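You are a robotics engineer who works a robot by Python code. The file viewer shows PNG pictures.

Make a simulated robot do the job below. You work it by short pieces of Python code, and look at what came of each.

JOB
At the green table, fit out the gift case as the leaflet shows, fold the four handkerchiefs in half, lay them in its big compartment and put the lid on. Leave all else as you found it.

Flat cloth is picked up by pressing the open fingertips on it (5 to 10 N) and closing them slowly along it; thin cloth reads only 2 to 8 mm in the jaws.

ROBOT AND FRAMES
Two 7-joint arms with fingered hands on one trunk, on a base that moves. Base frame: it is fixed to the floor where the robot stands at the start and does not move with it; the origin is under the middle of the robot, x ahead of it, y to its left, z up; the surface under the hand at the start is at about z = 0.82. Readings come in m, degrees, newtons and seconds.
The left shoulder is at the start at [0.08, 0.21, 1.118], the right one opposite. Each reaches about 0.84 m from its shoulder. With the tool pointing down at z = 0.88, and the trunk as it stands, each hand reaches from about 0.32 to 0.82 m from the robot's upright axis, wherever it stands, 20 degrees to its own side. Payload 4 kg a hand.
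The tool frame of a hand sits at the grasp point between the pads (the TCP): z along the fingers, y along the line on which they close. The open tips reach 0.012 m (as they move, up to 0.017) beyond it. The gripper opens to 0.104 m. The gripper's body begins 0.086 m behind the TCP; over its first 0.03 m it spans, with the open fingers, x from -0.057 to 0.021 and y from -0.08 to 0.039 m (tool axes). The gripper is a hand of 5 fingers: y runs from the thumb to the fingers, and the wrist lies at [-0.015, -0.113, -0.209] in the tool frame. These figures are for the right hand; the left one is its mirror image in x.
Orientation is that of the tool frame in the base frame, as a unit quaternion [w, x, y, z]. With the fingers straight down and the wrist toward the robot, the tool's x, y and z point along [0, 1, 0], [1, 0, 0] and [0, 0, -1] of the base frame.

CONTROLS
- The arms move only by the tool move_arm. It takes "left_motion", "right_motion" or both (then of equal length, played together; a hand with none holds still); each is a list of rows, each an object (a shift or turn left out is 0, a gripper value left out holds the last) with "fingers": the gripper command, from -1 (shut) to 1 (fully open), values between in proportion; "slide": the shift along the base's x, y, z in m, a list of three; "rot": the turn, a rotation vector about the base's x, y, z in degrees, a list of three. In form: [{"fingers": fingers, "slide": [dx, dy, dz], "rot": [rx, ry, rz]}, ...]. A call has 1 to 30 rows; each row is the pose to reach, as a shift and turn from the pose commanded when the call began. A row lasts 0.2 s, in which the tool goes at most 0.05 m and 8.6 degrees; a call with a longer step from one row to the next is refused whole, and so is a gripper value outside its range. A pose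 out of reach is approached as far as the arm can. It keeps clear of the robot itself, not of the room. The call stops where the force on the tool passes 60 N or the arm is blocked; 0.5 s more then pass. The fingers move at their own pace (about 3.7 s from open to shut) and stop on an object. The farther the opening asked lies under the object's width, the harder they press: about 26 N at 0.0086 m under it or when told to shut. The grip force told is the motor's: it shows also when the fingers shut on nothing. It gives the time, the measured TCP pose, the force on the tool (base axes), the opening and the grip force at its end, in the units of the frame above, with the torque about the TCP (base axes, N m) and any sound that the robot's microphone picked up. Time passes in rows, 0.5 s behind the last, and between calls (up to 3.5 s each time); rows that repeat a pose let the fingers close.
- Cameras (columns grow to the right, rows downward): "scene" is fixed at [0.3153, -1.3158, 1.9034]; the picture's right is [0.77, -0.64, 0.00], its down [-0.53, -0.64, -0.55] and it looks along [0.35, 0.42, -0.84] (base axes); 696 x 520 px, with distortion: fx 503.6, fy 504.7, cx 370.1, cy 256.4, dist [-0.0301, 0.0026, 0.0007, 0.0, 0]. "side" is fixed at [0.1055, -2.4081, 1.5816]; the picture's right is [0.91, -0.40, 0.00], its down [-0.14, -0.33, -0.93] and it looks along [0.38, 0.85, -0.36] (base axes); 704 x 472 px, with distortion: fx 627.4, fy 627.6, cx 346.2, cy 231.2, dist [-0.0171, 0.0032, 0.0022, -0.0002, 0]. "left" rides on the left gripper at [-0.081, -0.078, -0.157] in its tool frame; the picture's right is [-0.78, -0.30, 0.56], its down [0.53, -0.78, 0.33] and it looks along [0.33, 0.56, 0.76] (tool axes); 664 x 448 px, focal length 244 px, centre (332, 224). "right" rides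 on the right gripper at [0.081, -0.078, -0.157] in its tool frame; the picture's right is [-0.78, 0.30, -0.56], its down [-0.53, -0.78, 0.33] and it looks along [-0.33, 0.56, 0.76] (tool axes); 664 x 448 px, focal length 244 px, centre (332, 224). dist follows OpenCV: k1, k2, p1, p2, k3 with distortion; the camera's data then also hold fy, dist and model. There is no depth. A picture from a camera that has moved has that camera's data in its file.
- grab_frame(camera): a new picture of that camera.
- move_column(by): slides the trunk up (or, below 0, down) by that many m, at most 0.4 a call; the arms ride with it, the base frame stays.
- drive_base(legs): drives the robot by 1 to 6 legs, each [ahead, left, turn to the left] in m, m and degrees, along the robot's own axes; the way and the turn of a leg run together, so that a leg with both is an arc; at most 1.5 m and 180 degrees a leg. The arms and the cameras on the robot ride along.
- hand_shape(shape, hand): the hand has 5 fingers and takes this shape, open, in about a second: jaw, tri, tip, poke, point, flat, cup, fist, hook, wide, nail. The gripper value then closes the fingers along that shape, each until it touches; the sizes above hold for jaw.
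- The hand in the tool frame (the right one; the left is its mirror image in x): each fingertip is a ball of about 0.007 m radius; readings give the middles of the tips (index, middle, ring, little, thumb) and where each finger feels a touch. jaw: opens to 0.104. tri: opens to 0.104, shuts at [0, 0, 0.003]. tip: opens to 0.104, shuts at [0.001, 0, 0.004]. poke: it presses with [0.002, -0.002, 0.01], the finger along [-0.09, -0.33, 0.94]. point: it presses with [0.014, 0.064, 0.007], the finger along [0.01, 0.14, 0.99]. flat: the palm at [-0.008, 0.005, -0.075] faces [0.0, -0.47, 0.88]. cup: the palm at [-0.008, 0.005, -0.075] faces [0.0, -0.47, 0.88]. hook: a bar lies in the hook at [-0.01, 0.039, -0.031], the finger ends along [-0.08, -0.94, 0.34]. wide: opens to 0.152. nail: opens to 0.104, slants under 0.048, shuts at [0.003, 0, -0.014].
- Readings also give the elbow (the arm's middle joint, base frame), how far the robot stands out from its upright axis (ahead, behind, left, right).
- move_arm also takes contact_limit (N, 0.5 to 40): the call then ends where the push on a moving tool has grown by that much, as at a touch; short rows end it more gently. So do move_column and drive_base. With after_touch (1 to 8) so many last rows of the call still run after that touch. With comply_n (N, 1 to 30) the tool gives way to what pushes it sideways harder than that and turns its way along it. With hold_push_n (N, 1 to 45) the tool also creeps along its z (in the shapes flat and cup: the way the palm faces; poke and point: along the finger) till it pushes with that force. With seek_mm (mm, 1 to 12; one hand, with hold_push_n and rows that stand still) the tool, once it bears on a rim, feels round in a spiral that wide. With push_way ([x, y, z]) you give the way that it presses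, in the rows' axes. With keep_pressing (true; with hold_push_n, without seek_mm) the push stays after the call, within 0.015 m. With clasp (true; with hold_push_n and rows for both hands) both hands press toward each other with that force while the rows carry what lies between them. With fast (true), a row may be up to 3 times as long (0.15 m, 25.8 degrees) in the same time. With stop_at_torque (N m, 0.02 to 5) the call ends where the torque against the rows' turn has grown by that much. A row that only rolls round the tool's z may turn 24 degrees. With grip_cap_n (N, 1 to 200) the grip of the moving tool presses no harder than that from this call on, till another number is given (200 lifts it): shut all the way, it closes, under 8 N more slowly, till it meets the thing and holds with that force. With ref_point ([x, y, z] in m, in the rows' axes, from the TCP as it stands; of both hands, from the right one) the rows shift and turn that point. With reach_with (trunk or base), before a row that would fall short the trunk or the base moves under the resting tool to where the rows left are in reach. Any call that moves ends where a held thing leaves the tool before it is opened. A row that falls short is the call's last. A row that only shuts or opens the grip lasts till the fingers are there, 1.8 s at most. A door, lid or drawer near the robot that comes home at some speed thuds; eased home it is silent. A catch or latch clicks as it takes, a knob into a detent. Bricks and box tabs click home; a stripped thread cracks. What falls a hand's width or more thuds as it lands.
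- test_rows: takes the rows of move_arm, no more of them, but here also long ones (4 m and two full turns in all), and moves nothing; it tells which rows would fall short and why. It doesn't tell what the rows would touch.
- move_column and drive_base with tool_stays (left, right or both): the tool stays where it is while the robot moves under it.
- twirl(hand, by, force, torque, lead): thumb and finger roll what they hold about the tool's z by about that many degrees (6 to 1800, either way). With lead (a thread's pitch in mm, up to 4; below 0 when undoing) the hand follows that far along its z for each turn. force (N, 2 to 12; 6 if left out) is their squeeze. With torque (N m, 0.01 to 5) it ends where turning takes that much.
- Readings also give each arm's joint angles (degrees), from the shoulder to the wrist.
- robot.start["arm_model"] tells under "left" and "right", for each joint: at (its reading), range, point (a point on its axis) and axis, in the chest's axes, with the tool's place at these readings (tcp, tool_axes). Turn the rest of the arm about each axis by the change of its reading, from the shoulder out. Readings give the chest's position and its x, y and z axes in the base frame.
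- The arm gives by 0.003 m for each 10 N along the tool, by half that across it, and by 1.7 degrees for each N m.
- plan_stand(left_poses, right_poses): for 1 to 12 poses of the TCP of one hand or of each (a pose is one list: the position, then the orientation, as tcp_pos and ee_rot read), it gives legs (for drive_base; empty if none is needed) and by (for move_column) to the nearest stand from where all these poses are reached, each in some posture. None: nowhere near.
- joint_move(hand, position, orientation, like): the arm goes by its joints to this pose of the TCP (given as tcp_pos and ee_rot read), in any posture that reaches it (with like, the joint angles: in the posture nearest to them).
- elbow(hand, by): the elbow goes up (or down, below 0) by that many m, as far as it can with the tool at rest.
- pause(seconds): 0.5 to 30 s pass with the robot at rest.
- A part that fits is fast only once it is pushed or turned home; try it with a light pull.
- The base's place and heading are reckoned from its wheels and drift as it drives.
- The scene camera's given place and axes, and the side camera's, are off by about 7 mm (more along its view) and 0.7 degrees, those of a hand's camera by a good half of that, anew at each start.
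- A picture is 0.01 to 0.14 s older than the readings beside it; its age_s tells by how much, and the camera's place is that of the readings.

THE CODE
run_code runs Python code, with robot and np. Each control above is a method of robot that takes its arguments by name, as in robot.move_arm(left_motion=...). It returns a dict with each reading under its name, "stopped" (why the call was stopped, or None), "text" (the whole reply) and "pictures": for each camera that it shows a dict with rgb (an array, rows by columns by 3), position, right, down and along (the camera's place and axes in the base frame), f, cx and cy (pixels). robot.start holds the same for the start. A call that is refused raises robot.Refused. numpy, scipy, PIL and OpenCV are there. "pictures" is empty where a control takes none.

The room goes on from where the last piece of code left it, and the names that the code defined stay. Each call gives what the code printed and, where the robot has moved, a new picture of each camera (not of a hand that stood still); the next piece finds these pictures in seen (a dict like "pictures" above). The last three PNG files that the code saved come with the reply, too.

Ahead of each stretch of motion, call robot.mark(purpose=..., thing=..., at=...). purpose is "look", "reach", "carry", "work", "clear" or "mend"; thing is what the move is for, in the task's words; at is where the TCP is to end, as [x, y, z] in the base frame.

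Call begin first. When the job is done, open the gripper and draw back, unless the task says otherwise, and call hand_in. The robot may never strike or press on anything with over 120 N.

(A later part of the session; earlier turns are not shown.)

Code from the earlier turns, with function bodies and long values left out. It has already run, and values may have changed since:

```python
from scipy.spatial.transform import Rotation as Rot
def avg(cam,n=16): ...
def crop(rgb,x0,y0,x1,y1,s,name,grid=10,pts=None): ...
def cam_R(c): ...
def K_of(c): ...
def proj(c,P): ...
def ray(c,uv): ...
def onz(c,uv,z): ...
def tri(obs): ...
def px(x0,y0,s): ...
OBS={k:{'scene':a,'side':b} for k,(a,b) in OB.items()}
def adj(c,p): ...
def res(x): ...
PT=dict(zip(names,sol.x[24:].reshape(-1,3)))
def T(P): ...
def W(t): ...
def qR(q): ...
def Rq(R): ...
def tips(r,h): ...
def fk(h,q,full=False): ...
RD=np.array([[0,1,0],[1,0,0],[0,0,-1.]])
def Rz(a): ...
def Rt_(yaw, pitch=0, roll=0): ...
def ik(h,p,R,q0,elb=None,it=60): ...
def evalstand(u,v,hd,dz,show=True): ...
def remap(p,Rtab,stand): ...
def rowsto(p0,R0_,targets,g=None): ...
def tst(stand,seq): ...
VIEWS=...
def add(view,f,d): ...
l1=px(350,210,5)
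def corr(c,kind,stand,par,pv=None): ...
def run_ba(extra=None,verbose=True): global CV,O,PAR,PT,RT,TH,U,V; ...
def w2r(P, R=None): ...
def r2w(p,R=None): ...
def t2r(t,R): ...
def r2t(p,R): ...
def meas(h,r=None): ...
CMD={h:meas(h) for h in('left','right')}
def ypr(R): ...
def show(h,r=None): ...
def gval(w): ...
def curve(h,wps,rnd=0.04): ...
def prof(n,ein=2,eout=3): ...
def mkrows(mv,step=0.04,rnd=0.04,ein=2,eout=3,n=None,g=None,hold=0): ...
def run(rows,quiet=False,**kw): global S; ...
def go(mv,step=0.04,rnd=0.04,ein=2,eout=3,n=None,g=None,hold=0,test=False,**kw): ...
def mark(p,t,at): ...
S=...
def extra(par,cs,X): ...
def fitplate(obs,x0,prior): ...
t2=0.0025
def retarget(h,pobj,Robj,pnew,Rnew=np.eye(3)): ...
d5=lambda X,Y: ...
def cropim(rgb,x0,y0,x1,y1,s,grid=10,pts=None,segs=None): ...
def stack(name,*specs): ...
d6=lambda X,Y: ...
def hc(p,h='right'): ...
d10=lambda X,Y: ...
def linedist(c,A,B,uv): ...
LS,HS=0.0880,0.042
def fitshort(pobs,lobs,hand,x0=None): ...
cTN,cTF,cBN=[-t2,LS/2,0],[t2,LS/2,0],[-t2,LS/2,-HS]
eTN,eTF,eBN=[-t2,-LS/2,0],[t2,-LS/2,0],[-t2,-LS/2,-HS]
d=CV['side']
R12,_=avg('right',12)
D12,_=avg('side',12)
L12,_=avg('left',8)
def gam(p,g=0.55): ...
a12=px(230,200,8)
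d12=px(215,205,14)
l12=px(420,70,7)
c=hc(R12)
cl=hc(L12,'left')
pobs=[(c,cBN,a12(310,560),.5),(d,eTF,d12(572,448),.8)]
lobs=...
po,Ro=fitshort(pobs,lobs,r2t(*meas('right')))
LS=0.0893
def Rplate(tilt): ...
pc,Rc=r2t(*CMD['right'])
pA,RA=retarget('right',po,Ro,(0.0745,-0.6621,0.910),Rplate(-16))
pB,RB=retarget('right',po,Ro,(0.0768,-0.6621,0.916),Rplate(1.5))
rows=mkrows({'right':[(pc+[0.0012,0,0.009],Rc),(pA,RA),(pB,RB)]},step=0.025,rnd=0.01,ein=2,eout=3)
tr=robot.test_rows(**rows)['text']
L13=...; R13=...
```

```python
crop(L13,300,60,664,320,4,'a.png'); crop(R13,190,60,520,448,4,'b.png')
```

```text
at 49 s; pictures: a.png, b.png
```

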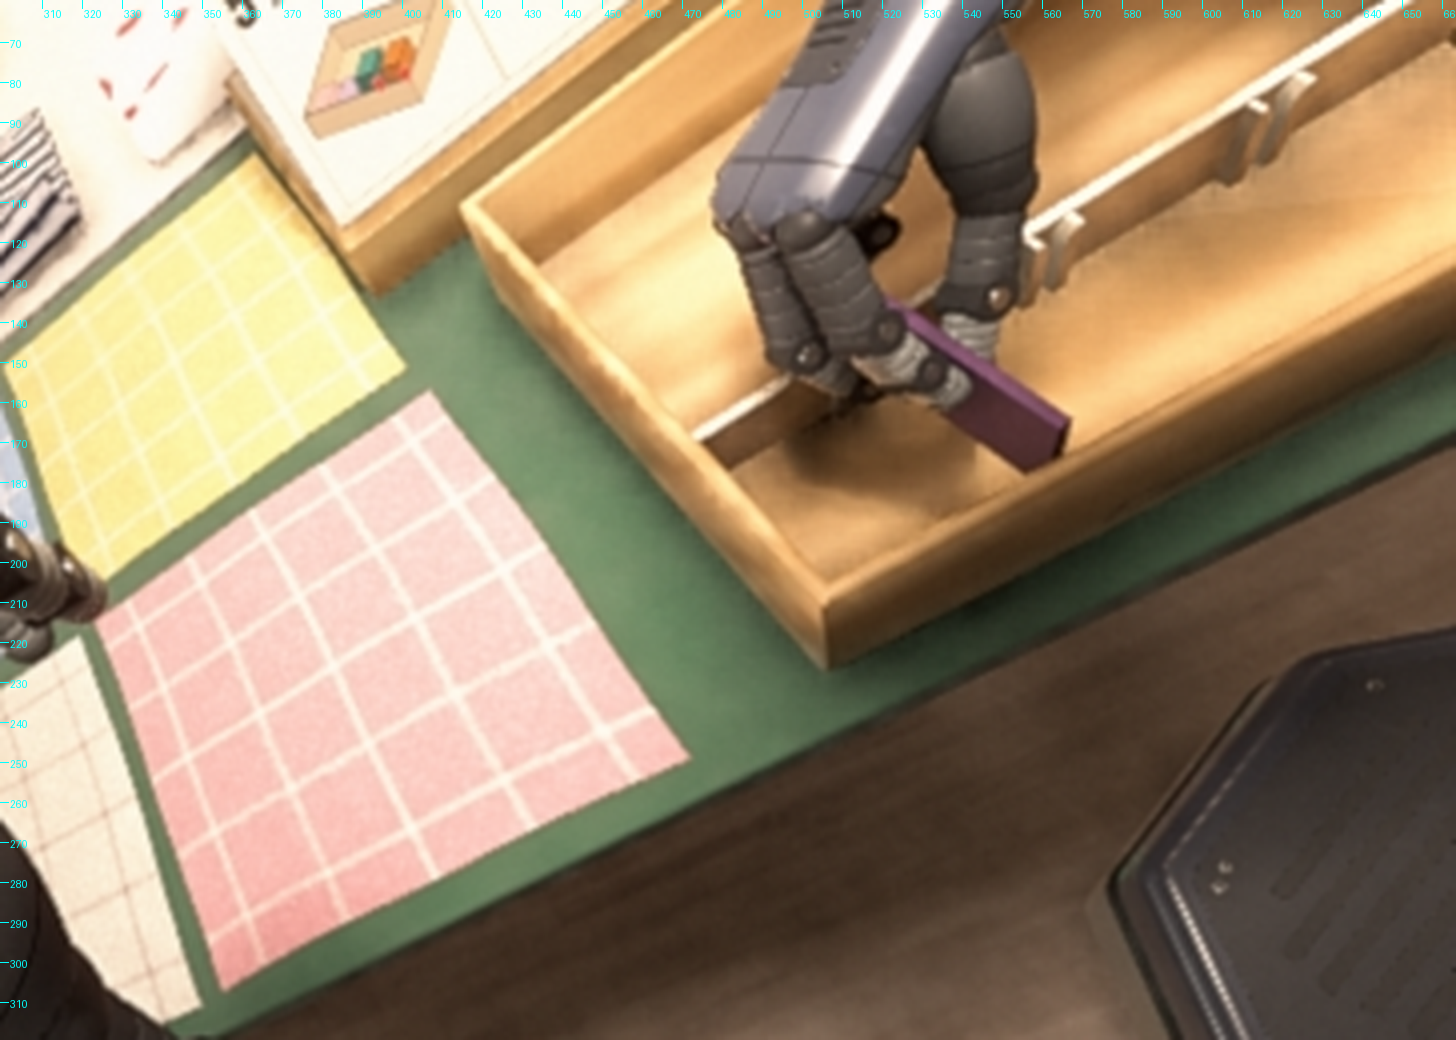

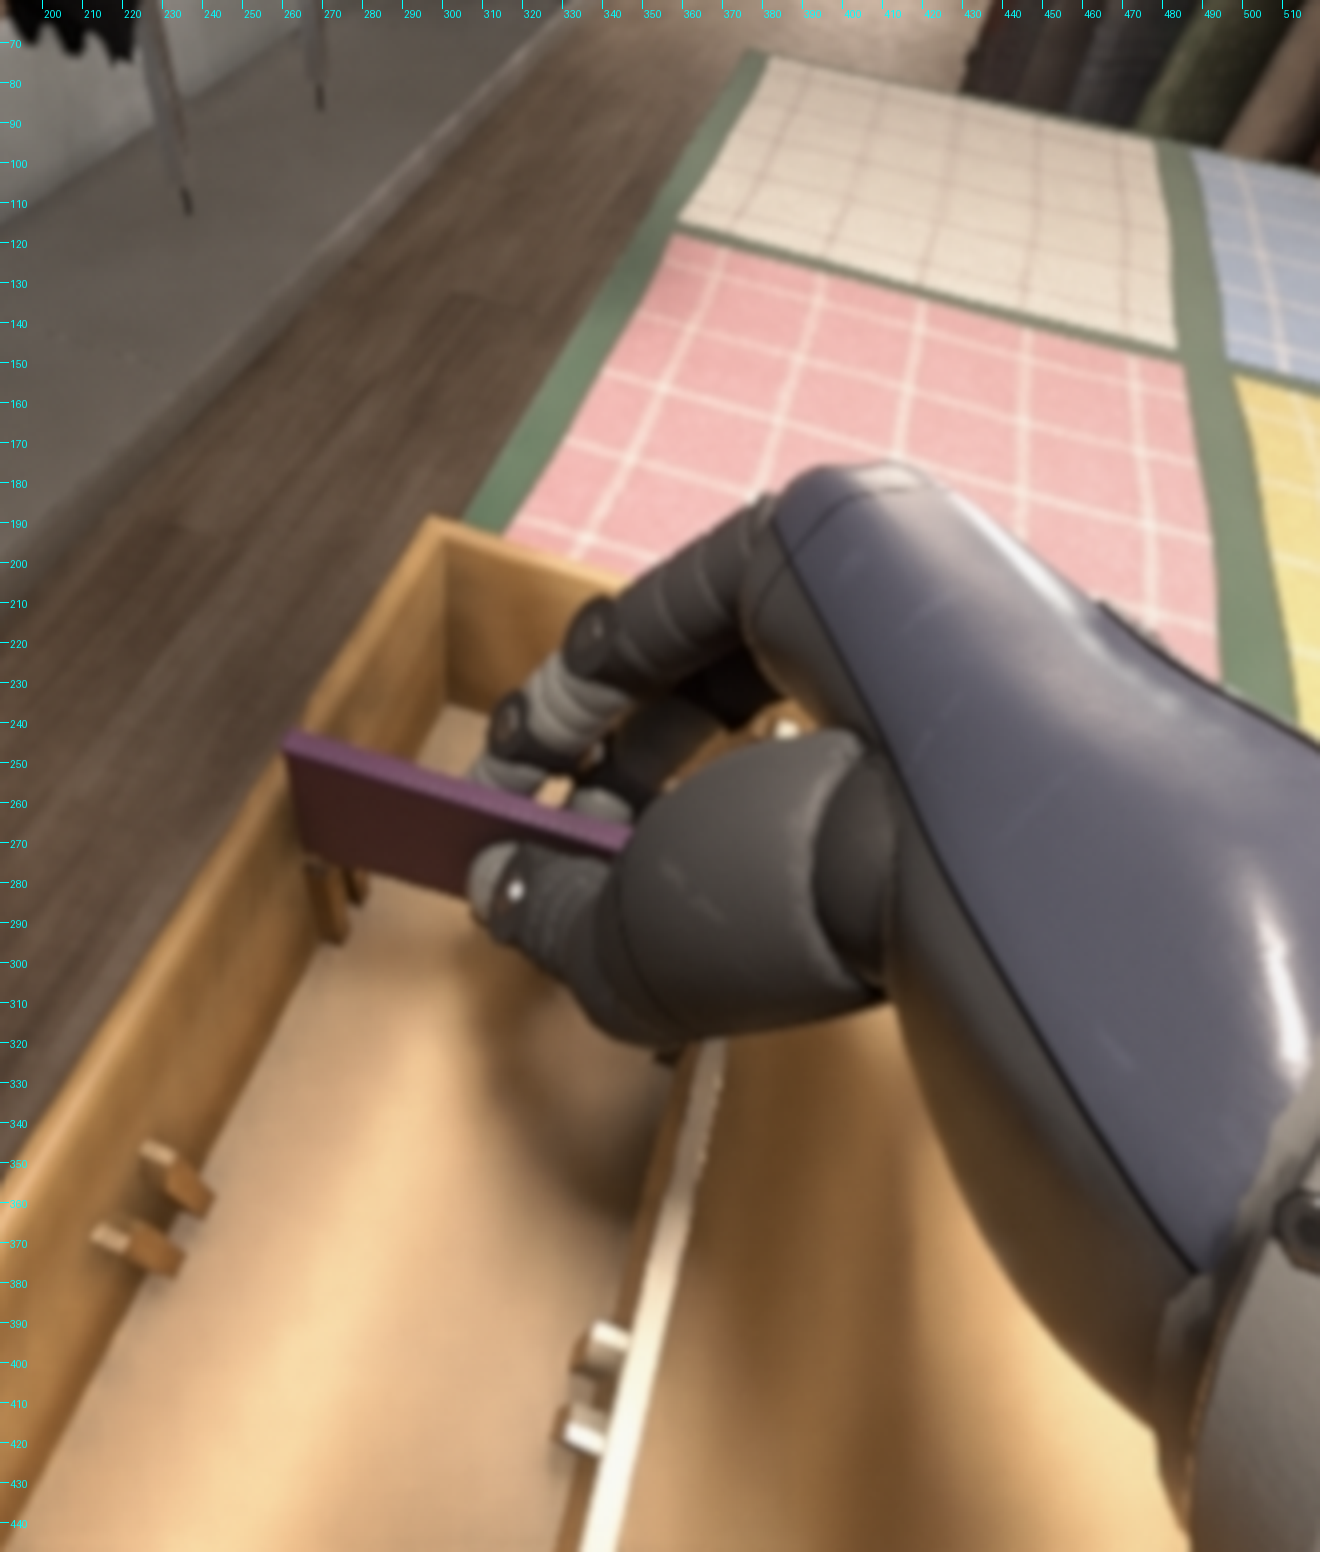

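```python
VIEWS['L13']=(L13,'left',1); VIEWS['R13']=(R13,'right',1); l13=px(300,60,4); r13=px(190,60,4)
add('L13',l13,{'case_fl':(459,205),'case_nl':(826,606),'p_fr':(431,388),'y_nr':(407,369),'p_nr':(691,757),'p_nl':(221,993),'w_nr':(203,1005),'w_fr':(79,634),'lr3':(1034,238),'lr4':(1075,218),'lr5':(1258,103),'lr6':(1305,78)})
add('R13',r13,{'case_nl':(431,515),'p_nl':(672,231),'w_nr':(677,220),'w_fr':(1178,350),'p_fl':(1185,365),'y_nl':(1234,374),'w_nl':(769,56),'n3':(156,1152),'n4':(110,1241),'lr3':(611,1336),'lr4':(585,1438)})
add('R13',a12,{'floor_nl':(570,286),'n2':(310,612)}); add('L1',l1,{'floor_nl':(155,896)})
run_ba(extra)
for k in ['case_nl','floor_nl','n1','n2','n3','n4','lr2','lr3','lr4']: print(k,T(PT[k]))
c=CV['R13']; cl=CV['L13']; d=CV['side']
for k in ('lr5','lr6'): print(k,T(onz(cl,OBS[k]['L13'],0.8675)))
print('long edges',[T(onz(c,r13(*p),0.869)) for p in [(650,1270),(580,1550),(680,1275),(613,1550)]])
print('long foot',[T(onz(c,r13(*p),0.828)) for p in [(600,1300),(555,1550)]],'wall foot',[T(onz(c,r13(*p),0.828)) for p in [(318,940),(0,1550)]])
def setL(L):
    global LS,cTN,cTF,cBN,cBF,eTN,eTF,eBN,eBF
    LS=L; cTN,cTF,cBN,cBF=[-t2,L/2,0],[t2,L/2,0],[-t2,L/2,-HS],[t2,L/2,-HS]; eTN,eTF,eBN,eBF=[-t2,-L/2,0],[t2,-L/2,0],[-t2,-L/2,-HS],[t2,-L/2,-HS]
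setL(0.0893)
pobs=[(c,cTN,a12(244,378),.4),(c,cTF,a12(264,338),.5),(c,cBN,a12(285,592),.7),(d,cTF,d12(245,510),.6),(cl,cTN,l12(1036,660),.5),(cl,cTF,l12(1016,680),.6)]
lobs=[(c,cBN,eBN,a12(600,678),.3),(c,cBN,eBN,a12(430,630),.3),(c,cTF,eTF,a12(560,425),.3),(c,cTF,eTF,a12(790,498),.4),(c,cTN,eTN,a12(900,583),.4),
(d,cBN,eBN,d12(380,670),.4),(d,cBN,eBN,d12(600,618),.4),(d,eTN,eBN,d12(640,500),.4),(d,cTN,cBN,d12(247,560),.4),(cl,cTN,eTN,l12(720,452),.4),(cl,cBF,eBF,l12(950,755),.4),(cl,cBF,eBF,l12(830,668),.4)]
po,Ro=fitshort(pobs,lobs,r2t(*meas('right'))); show('right')
```

```text
TH 9.420227584515432 rms 0.5511752667491799
scene [-0.0052  0.0025  0.0031] [-0.7351  0.3706 -0.1896]
side [-0.0006  0.0011  0.0048] [-0.1817  0.1129  0.0872]
right [0.0044 0.0011 0.0039] [0.3047 0.5673 0.1362]
left [ 0.0004  0.0016 -0.0011] [-0.3671  0.268   0.0499]
stand 1 [0.0033 0.0006] 0.1252348428894198
scene 0.25 []
side 0.31 [('b_fr', np.float64(1.2)), ('leaf_tl', np.float64(1.0))]
right 0.14 []
left 0.18 []
L1 0.3 []
R1 0.29 []
R2 0.19 []
R4 0.27 []
R5 0.21 []
R6 0.17 []
R8 0.19 []
R10 0.37 []
L13 0.31 []
R13 0.28 []
case_nl [ 0.0227 -0.5844  0.897 ]
floor_nl [ 0.0283 -0.5898  0.827 ]
n1 [ 0.032  -0.6553  0.8694]
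n2 [ 0.0322 -0.6693  0.8704]
n3 [ 0.032  -0.7287  0.8685]
n4 [ 0.0319 -0.743   0.8677]
lr2 [ 0.1182 -0.668   0.8669]
lr3 [ 0.1176 -0.7283  0.8711]
lr4 [ 0.1176 -0.7423  0.8688]
lr5 [ 0.1192 -0.8037  0.8675]
lr6 [ 0.1178 -0.817   0.8675]
long edges [array([ 0.1214, -0.7168,  0.869 ]), array([ 0.121 , -0.7551,  0.869 ]), array([ 0.1266, -0.7158,  0.869 ]), array([ 0.1257, -0.7535,  0.869 ])]
long foot [array([ 0.1177, -0.7186,  0.828 ]), array([ 0.1213, -0.7577,  0.828 ])] wall foot [array([ 0.0281, -0.6696,  0.828 ]), array([ 0.0287, -0.7881,  0.828 ])]
fit [ 0.076  -0.6645  0.9148 93.5874 -1.0714  2.3892] 
 sd [0.0002 0.0002 0.0003 0.2833 0.2977 0.4469] 
 res [-0.9  0.3  0.3 -0.9 -0.2 -1.   0.6 -0.8  1.7 -1.2 -0.6 -1.6 -2.5 -0.6  0.5  1.4  1.1 -1.1 -1.7  1.3  2.7 -1.4  3.2  3.5  2.  -0.8 -1.2]
 bottom ends [array([ 0.0296, -0.6667,  0.8747]), array([ 0.1187, -0.661 ,  0.871 ])]
right tcp [ 0.0784 -0.6627  0.9005] yaw,aboutV,aboutU [92.05 -4.21 31.93] cmd [ 0.079  -0.6614  0.9013] [91.91 -4.57 31.58] F [-0.6  0.4 -4.3] M [ 0.22  0.51 -0.06] w 0.0 grip 26.5
at 49 s; pictures: none, as the robot has not moved
```

```python
def Rplate(tilt,yaw=90): return Rot.from_euler('ZYX',[yaw,0,tilt],degrees=True).as_matrix()
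pA,RA=retarget('right',po,Ro,(0.0760,-0.6618,0.9148),Rplate(2,90.5))
mark('work','short divider into its grooves',pA-[0,0,0.045])
go({'right':[(pA,RA),(pA-[0,0,0.012],RA)]},n=6,rnd=0.001,ein=0,eout=1); print(S['right_fingertips'])
R14,_=avg('right',6); D14,_=avg('side',6); L14,_=avg('left',6)
crop(gam(R14,.7),230,200,400,350,8,'a.png'); crop(gam(D14,.7),215,205,295,275,14,'b.png'); crop(L14,420,70,600,240,7,'c.png')
```

```text
right tcp [ 0.0786 -0.6602  0.8887] yaw,aboutV,aboutU [89.02 -3.06 31.45] cmd [ 0.0793 -0.6591  0.8892] [88.85 -3.51 31.16] F [ 0.4  0.8 -1.4] M [-0.03  0.36  0.08] w 0.0 grip 26.5
t 50.6 rows 6 stopped: None ['right_touch: [[0.0095, 0.0023, 0.0035], [-0.0092, 0.0006, 0.0041], -, -, [-0.0002, -0.0042, 0.0029]]', "right joints allow a turn about the tool's z of: [150.0, -70.0]"]
[[0.0102, 0.006, 0.0037], [-0.0088, 0.0046, 0.0036], [-0.0249, -0.0043, -0.0663], [-0.0365, -0.0052, -0.0706], [0.0, -0.0079, 0.0033]]
at 51 s; pictures: scene, right, side, a.png, b.png, c.png
```

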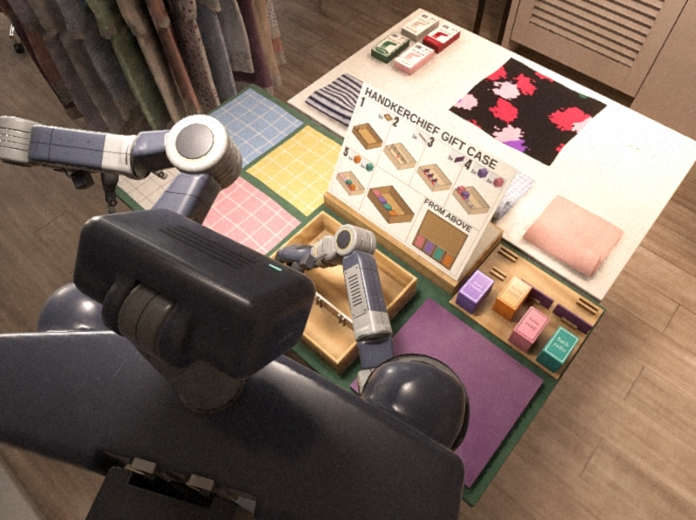

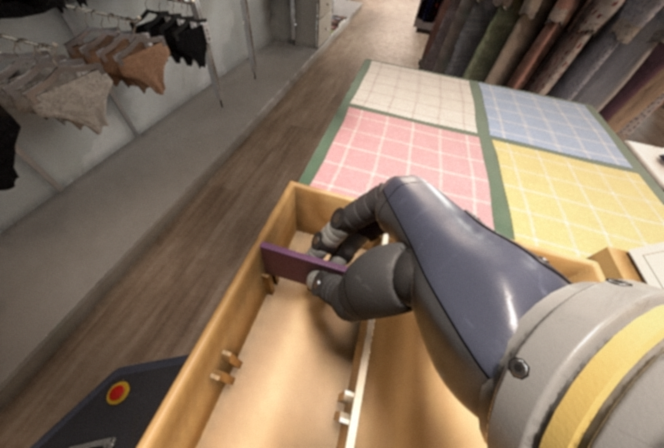

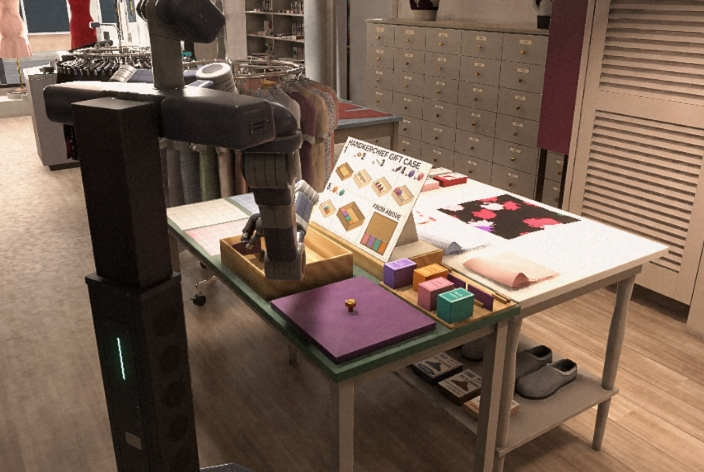

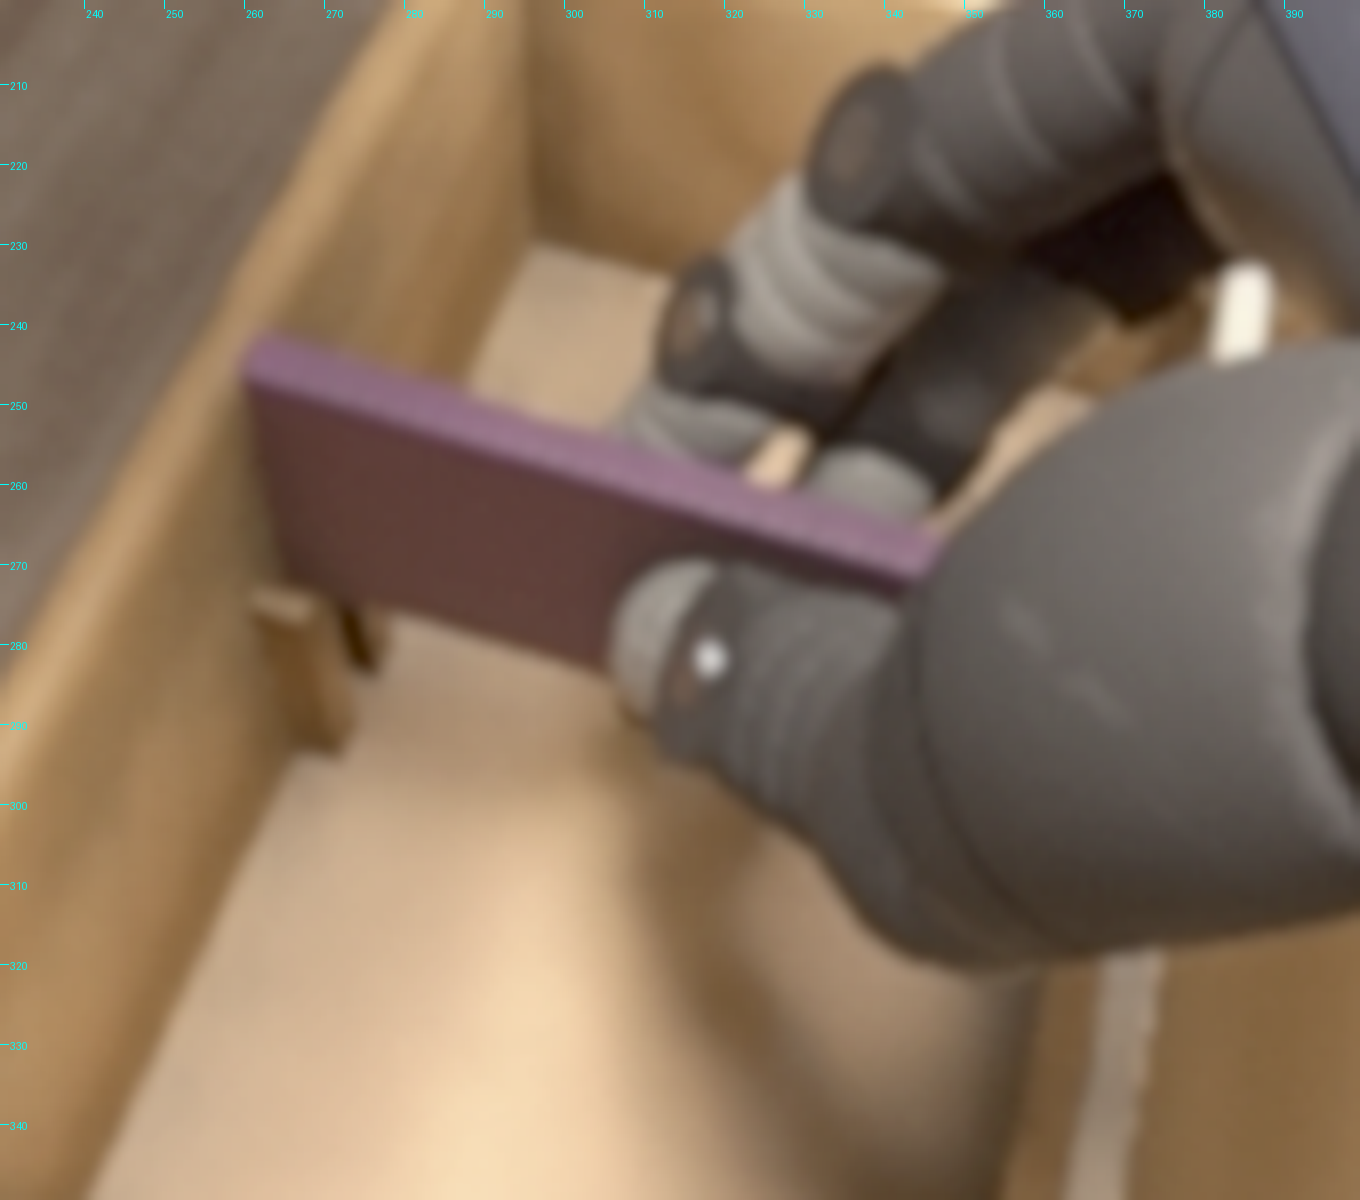

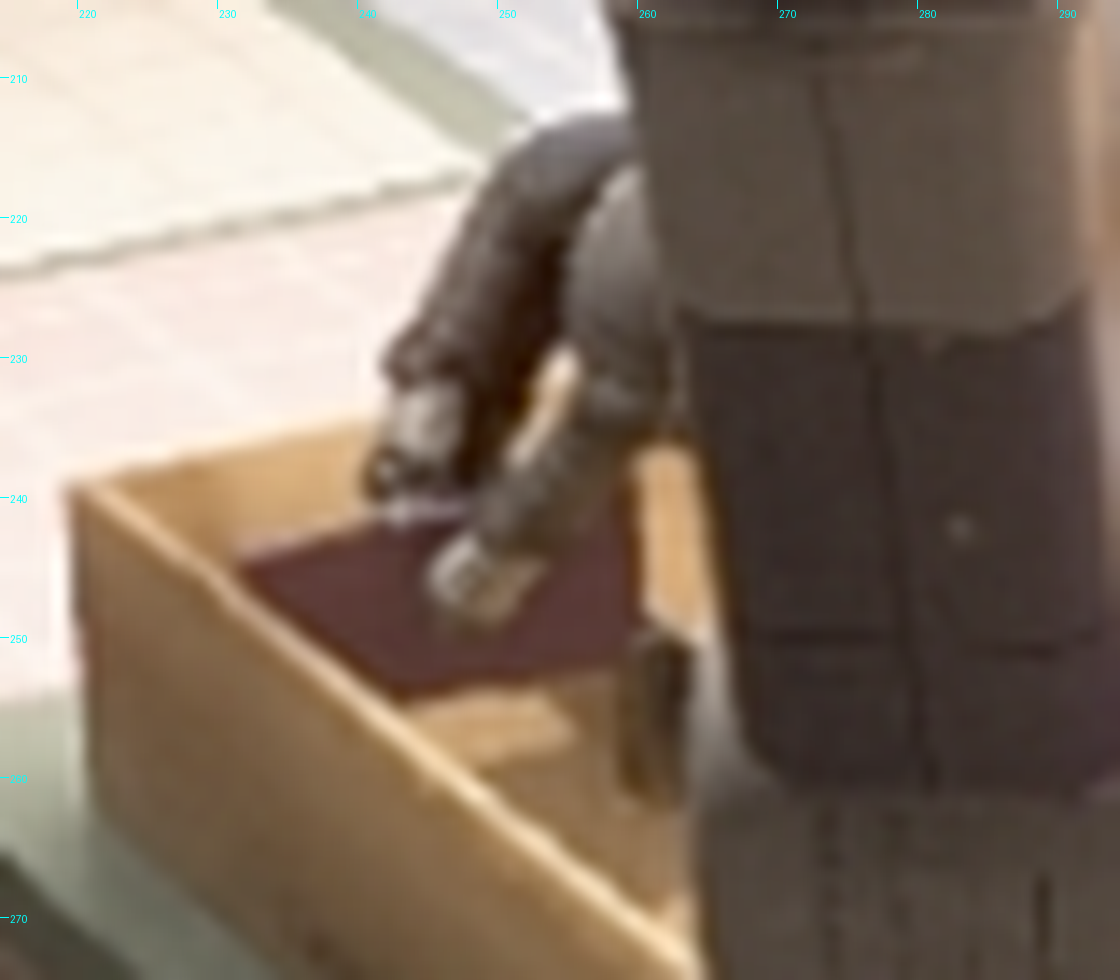

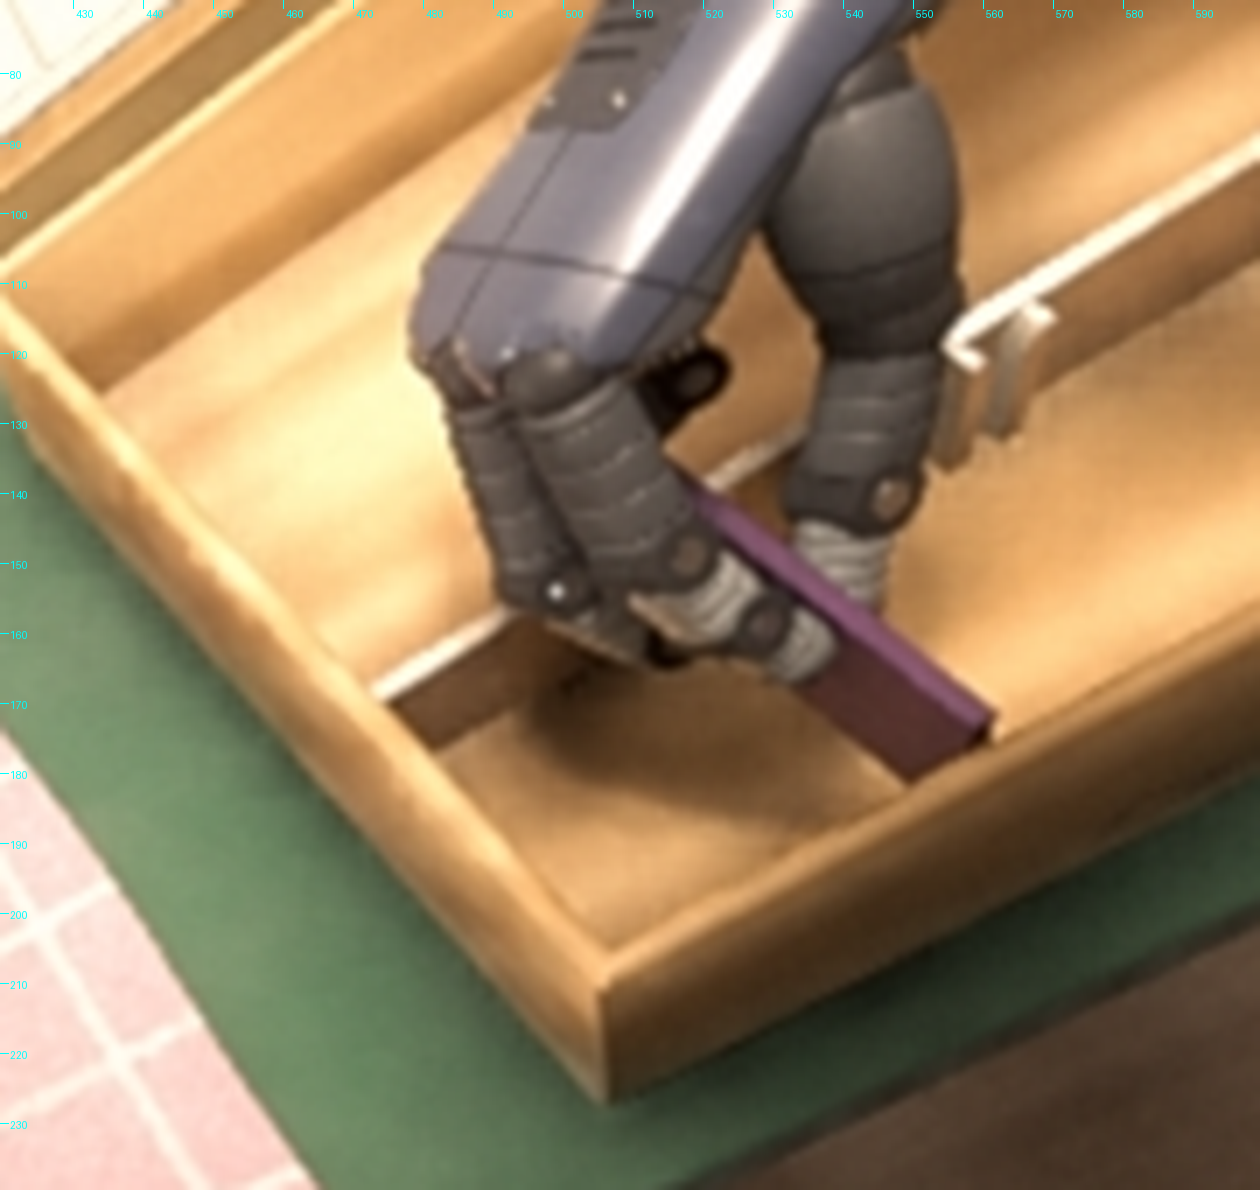

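```python
pc,Rc=r2t(*CMD['right']); p2=pc+[0,0,-0.036]
go({'right':[(p2,Rc)]},step=0.006,ein=0,eout=2,contact_limit=10); print(S['right_elbow'])
R15,_=avg('right',6); L15,_=avg('left',6)
crop(gam(R15,.7),230,200,400,350,8,'a.png'); crop(L15,420,70,600,240,7,'c.png')
```

```text
right tcp [ 0.0793 -0.6593  0.8604] yaw,aboutV,aboutU [89.05 -3.4  31.06] cmd [ 0.0793 -0.6593  0.8604] [89.05 -3.4  31.06] F [-0.   0.9  0.3] M [ 0.26 -0.18 -0.23] w 0.0 grip 26.0
t 52.8 rows 8 stopped: stopped in row 8 (right hand): the force on the tool changed by as much as was asked; the commanded pose now lies on the row's line, as far along as the tool got ['right_touch: [[0.0116, 0.0009, 0.0028], [-0.0103, 0.0, 0.0038], [-0.0325, 0.0077, -0.0375], -, [0.0011, -0.0042, 0.0023]]', "right joints allow a turn about the tool's z of: [150.0, -60.0]", "stopped in row 8 (right hand): the force on the tool changed by as much as was asked; the commanded pose now lies on the row's line, as far along as the tool got"]
[0.511, -1.115, 0.984]
at 53 s; pictures: scene, right, side, a.png, c.png
```

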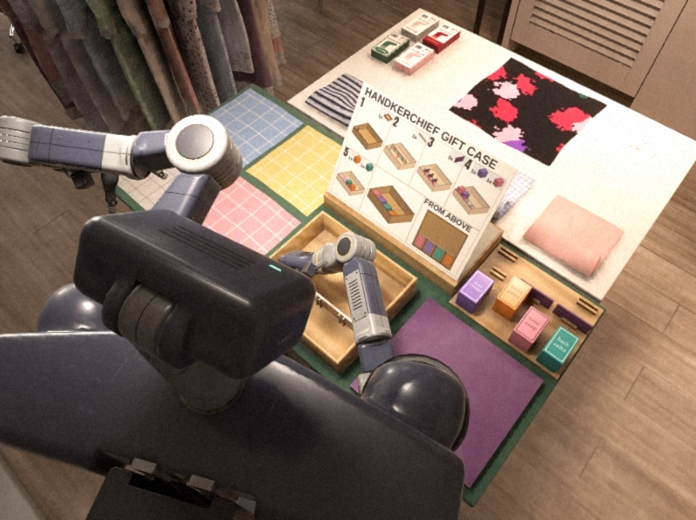

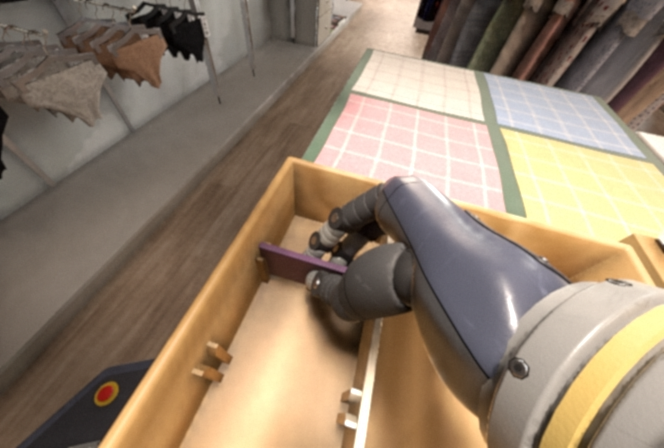

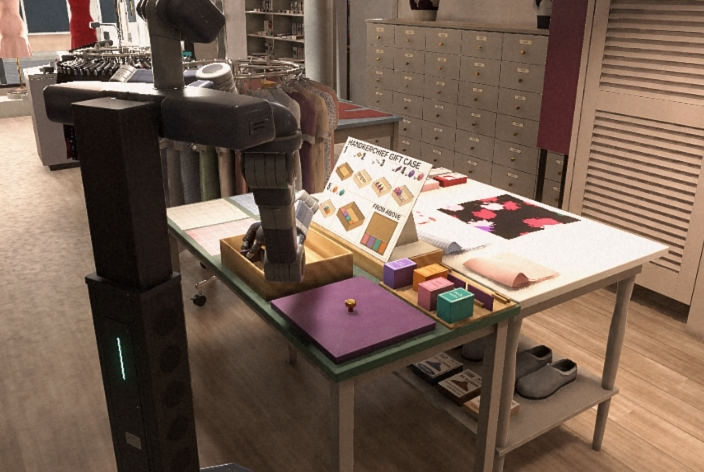

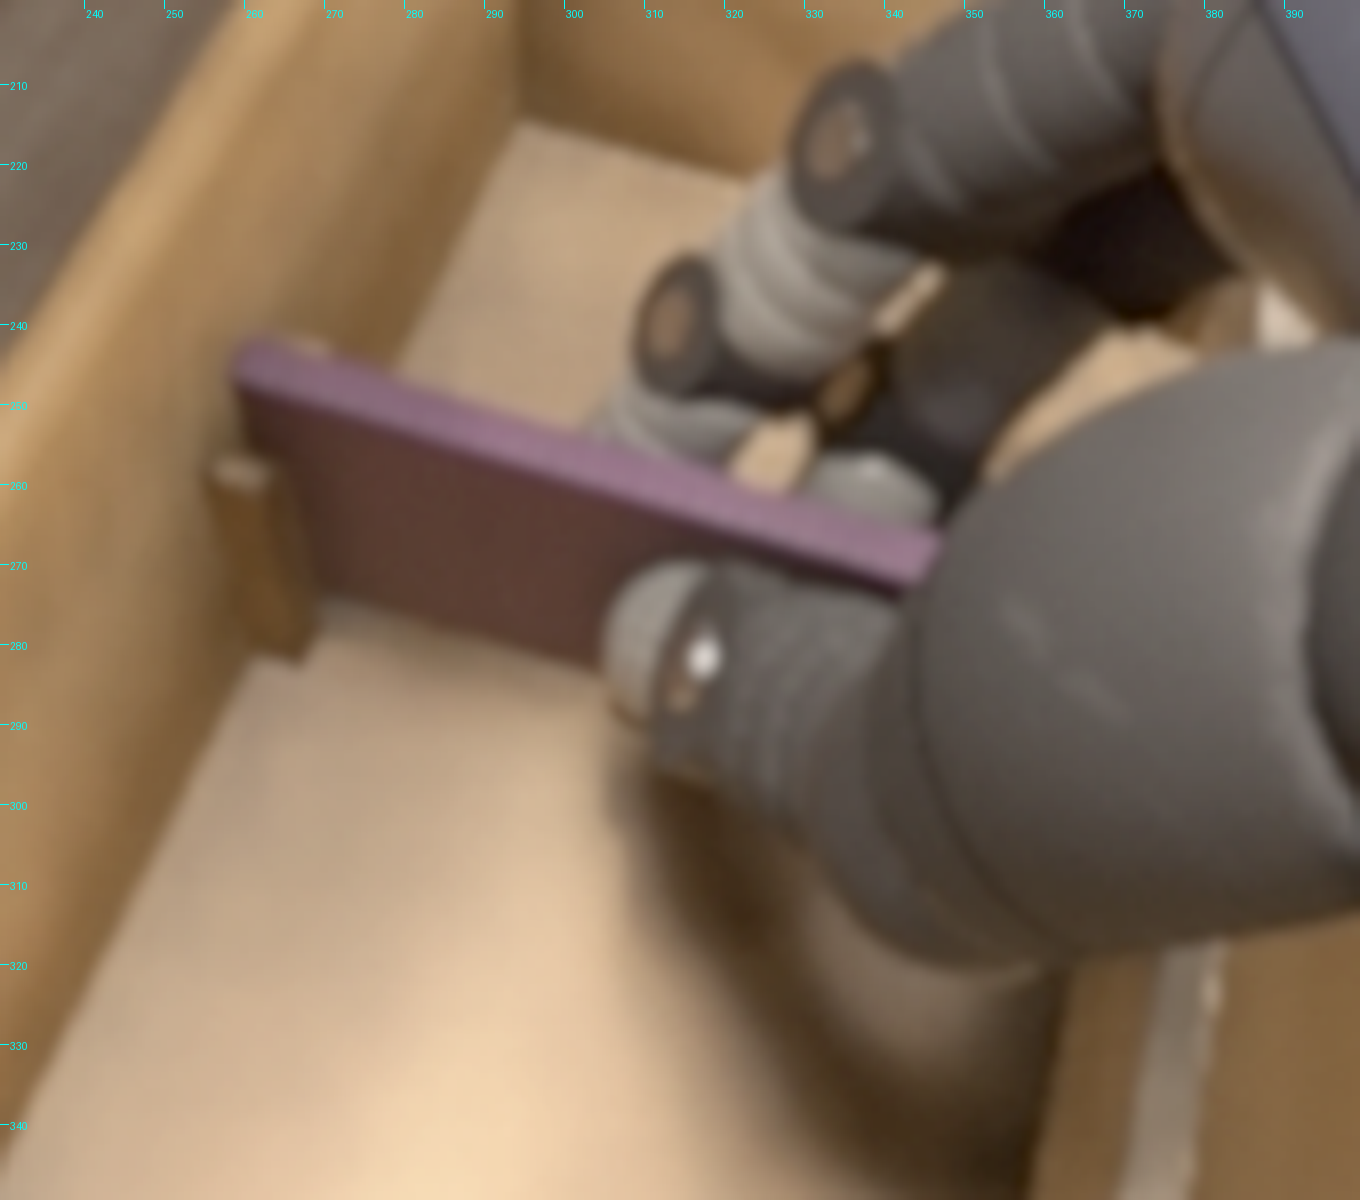

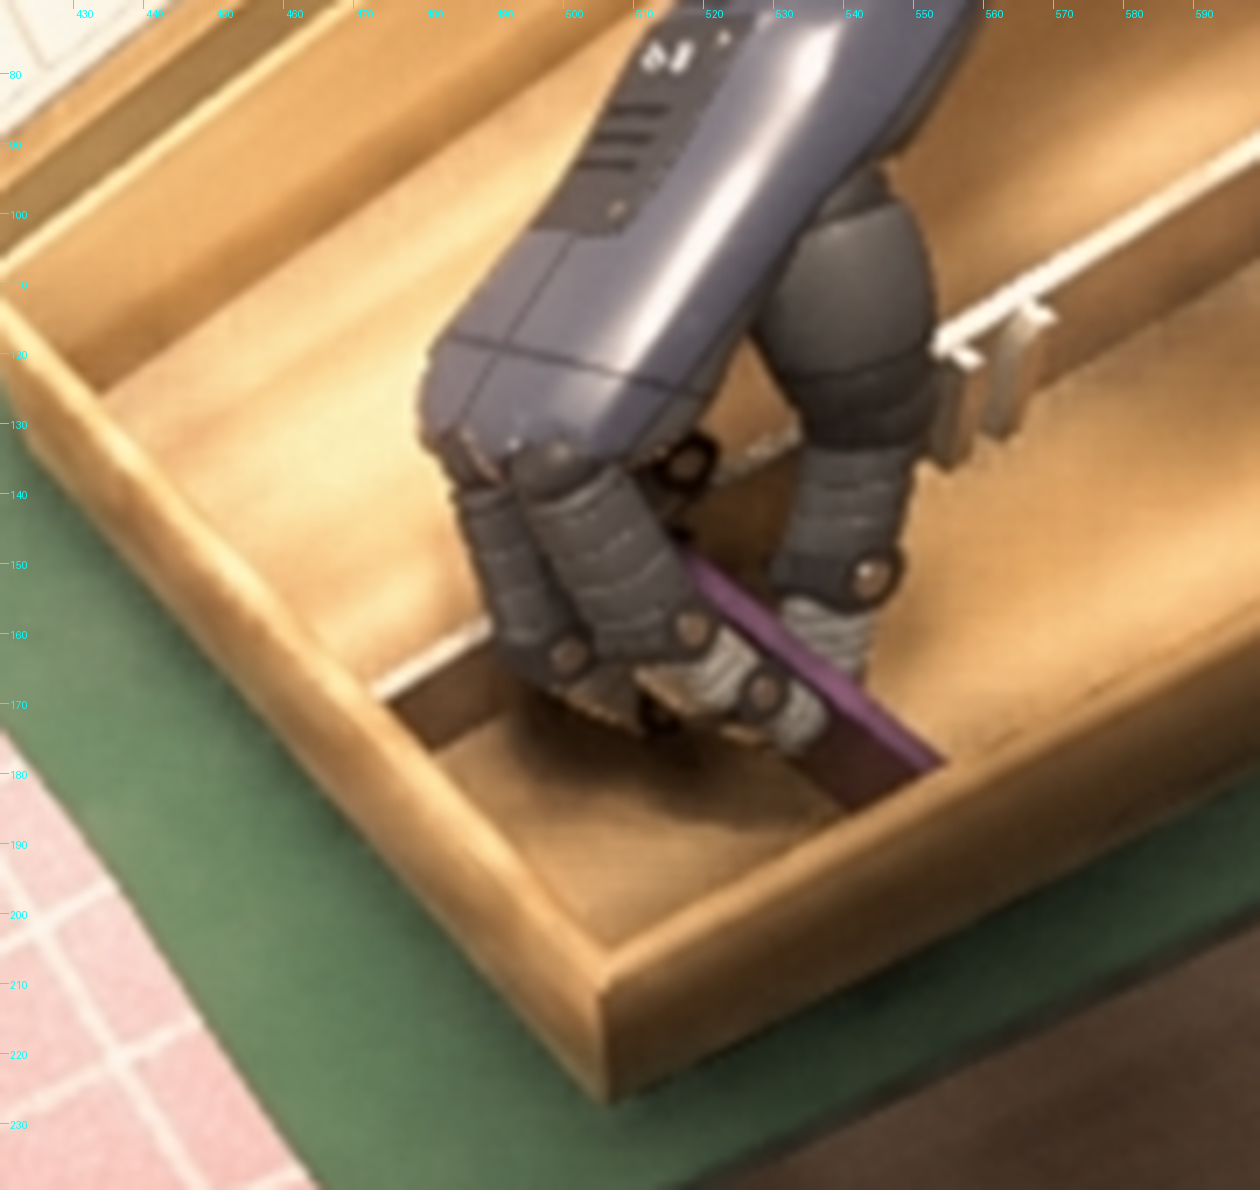

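```python
def Rh(yaw,pitch=0,roll=0): return Rot.from_euler('ZYX',[yaw,pitch,roll],degrees=True).as_matrix()@RD
pc,Rc=r2t(*CMD['right'])
mark('clear','short divider',pc+[0,0,0.09])
run({'right_motion':[{'fingers':gval(0.018),'slide':[0,0,0.002]},{'slide':[0,0,0.004]},{'slide':[0,0,0.004]}]})
L16,_=avg('left',4); R16,_=avg('right',4)
stack('b.png',(L16,440,110,600,220,7),(R16,230,220,400,320,7))
print([T(PT[k]) for k in ('s2_r','s3_l','s3_r','o_fr','o_fl')])
```

```text
right tcp [ 0.0784 -0.6603  0.8634] yaw,aboutV,aboutU [89.05 -2.95 31.45] cmd [ 0.0793 -0.6593  0.8644] [89.05 -3.4  31.06] F [-1.  -0.1 -1.4] M [ 0.29 -0.18 -0.41] w 0.0165 grip 0.1
t 53.8 rows 3 stopped: None ["right joints allow a turn about the tool's z of: [150.0, -60.0]"]
[array([ 0.4683, -1.158 ,  0.8692]), array([ 0.4689, -1.1681,  0.8697]), array([ 0.469 , -1.2575,  0.8691]), array([ 0.4581, -1.1042,  0.8875]), array([ 0.4599, -1.0545,  0.8875])]
at 54 s; pictures: scene, right, side, b.png
```

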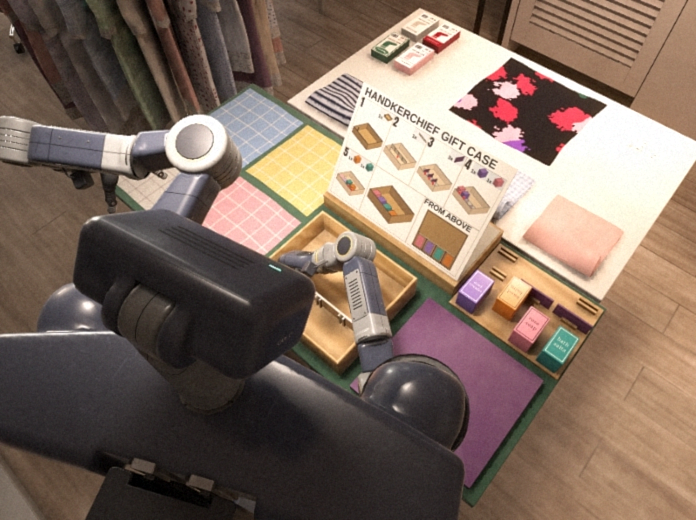

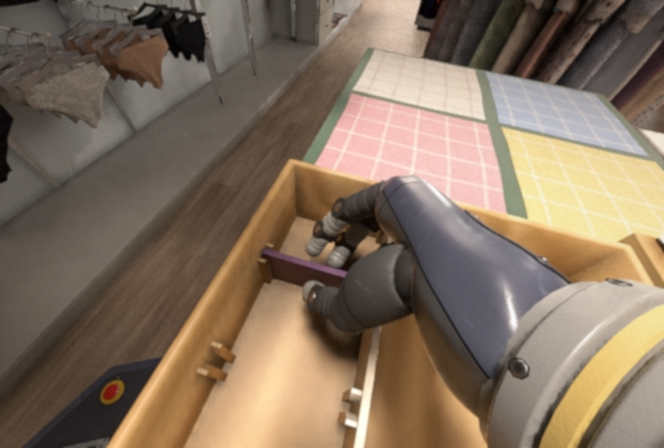

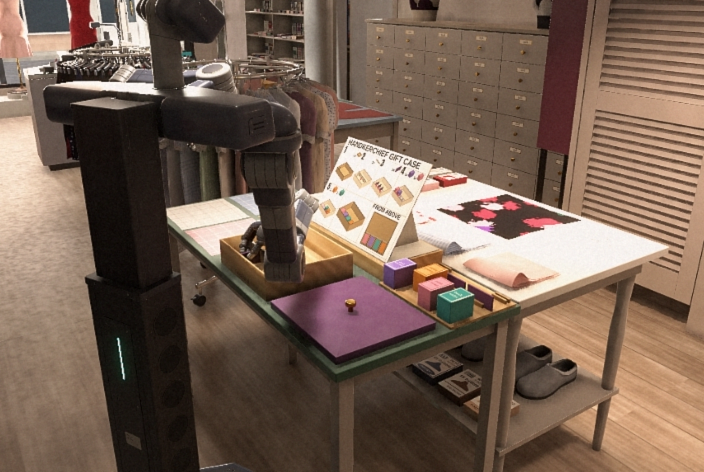

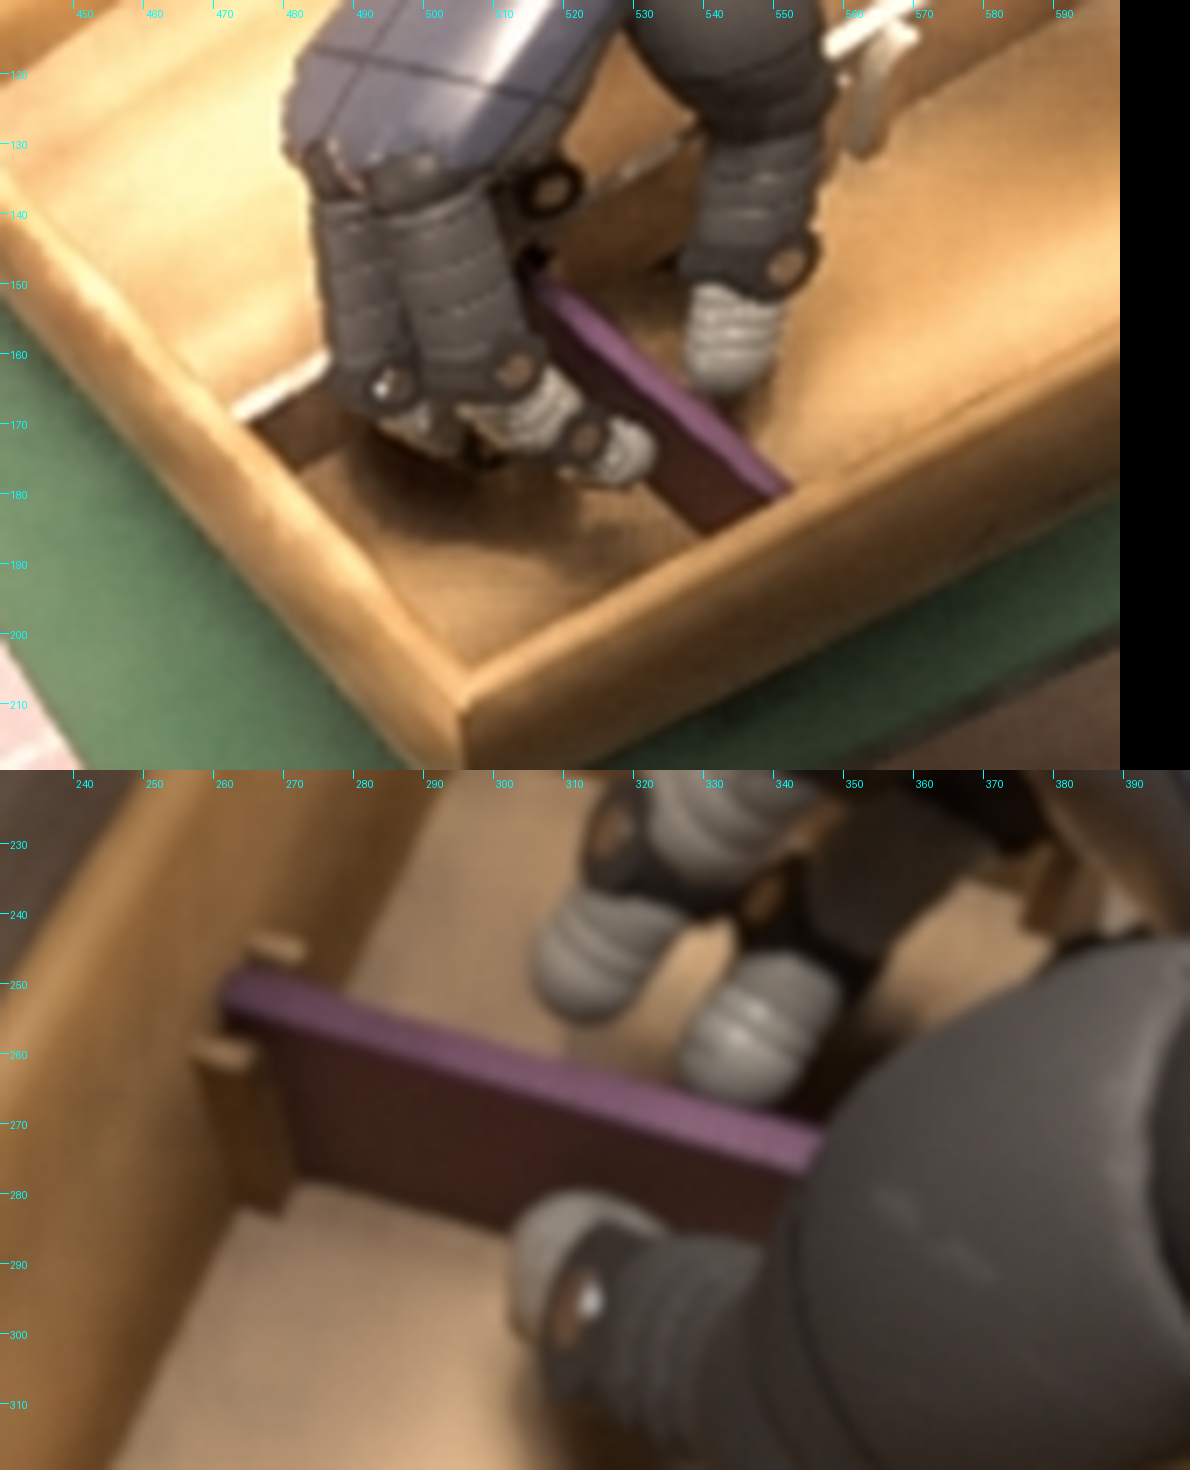

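```python
pc,Rc=r2t(*CMD['right']); RG=Rh(0,-3,15)
gp=np.array([0.4684,-1.1190,0.857])
mv={'right':[(pc+[0,0,0.085],Rc),((0.27,-1.03,0.96),Rh(25,-3,17)),(gp+[0,-0.004,0.075],RG),(gp,RG)]}
rows=mkrows(mv,step=0.04,rnd=[0.035,0.08,0.025],ein=2,eout=6,g=(3,gval(0.022))); tr=robot.test_rows(**rows)['text']; print(len(rows['right_motion']),tr)
if tr.startswith('every row'):
    mark('reach','second short divider',gp); run(rows)
    R17,_=avg('right',4); crop(gam(R17,.7),200,170,420,380,6,'a.png')
    if not S['stopped'] and 'right_touch' not in S:
        run({'right_motion':[{'fingers':-1.0}]}); print(S['right_fingertips'])
```

```text
24 every row is in reach
right fingertips at the last pose, as now bent (base frame): [[0.989, -1.124, 0.858], [0.992, -1.143, 0.851], [0.975, -1.18, 0.909], [0.975, -1.193, 0.911], [0.959, -1.139, 0.853]]
right tcp [ 0.4675 -1.12    0.8566] yaw,aboutV,aboutU [-0.16 -2.64 15.53] cmd [ 0.4684 -1.119   0.857 ] [ 0. -3. 15.] F [ 0.1 -1.   3.1] M [0.25 0.17 0.  ] w 0.0207 grip 0.1
t 59.7 rows 24 stopped: None ["right joints allow a turn about the tool's z of: [120.0, -80.0]"]
right tcp [ 0.4681 -1.12    0.8568] yaw,aboutV,aboutU [-0.16 -2.72 15.45] cmd [ 0.4684 -1.119   0.857 ] [ 0. -3. 15.] F [2.4 0.2 3.8] M [ 0.06  0.27 -0.16] w 0.0 grip 26.0
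t 61.4 rows 1 stopped: None ['right_touch: [[0.0135, 0.0012, 0.0032], [-0.0092, 0.0023, 0.0045], -, -, [0.0001, -0.0046, 0.0029]]', "right joints allow a turn about the tool's z of: [120.0, -80.0]"]
[[0.0135, 0.0048, 0.0037], [-0.009, 0.006, 0.0036], [-0.0253, -0.0067, -0.061], [-0.0359, -0.0071, -0.0674], [-0.0003, -0.0073, 0.0028]]
at 61 s; pictures: scene, right, side, a.png
```

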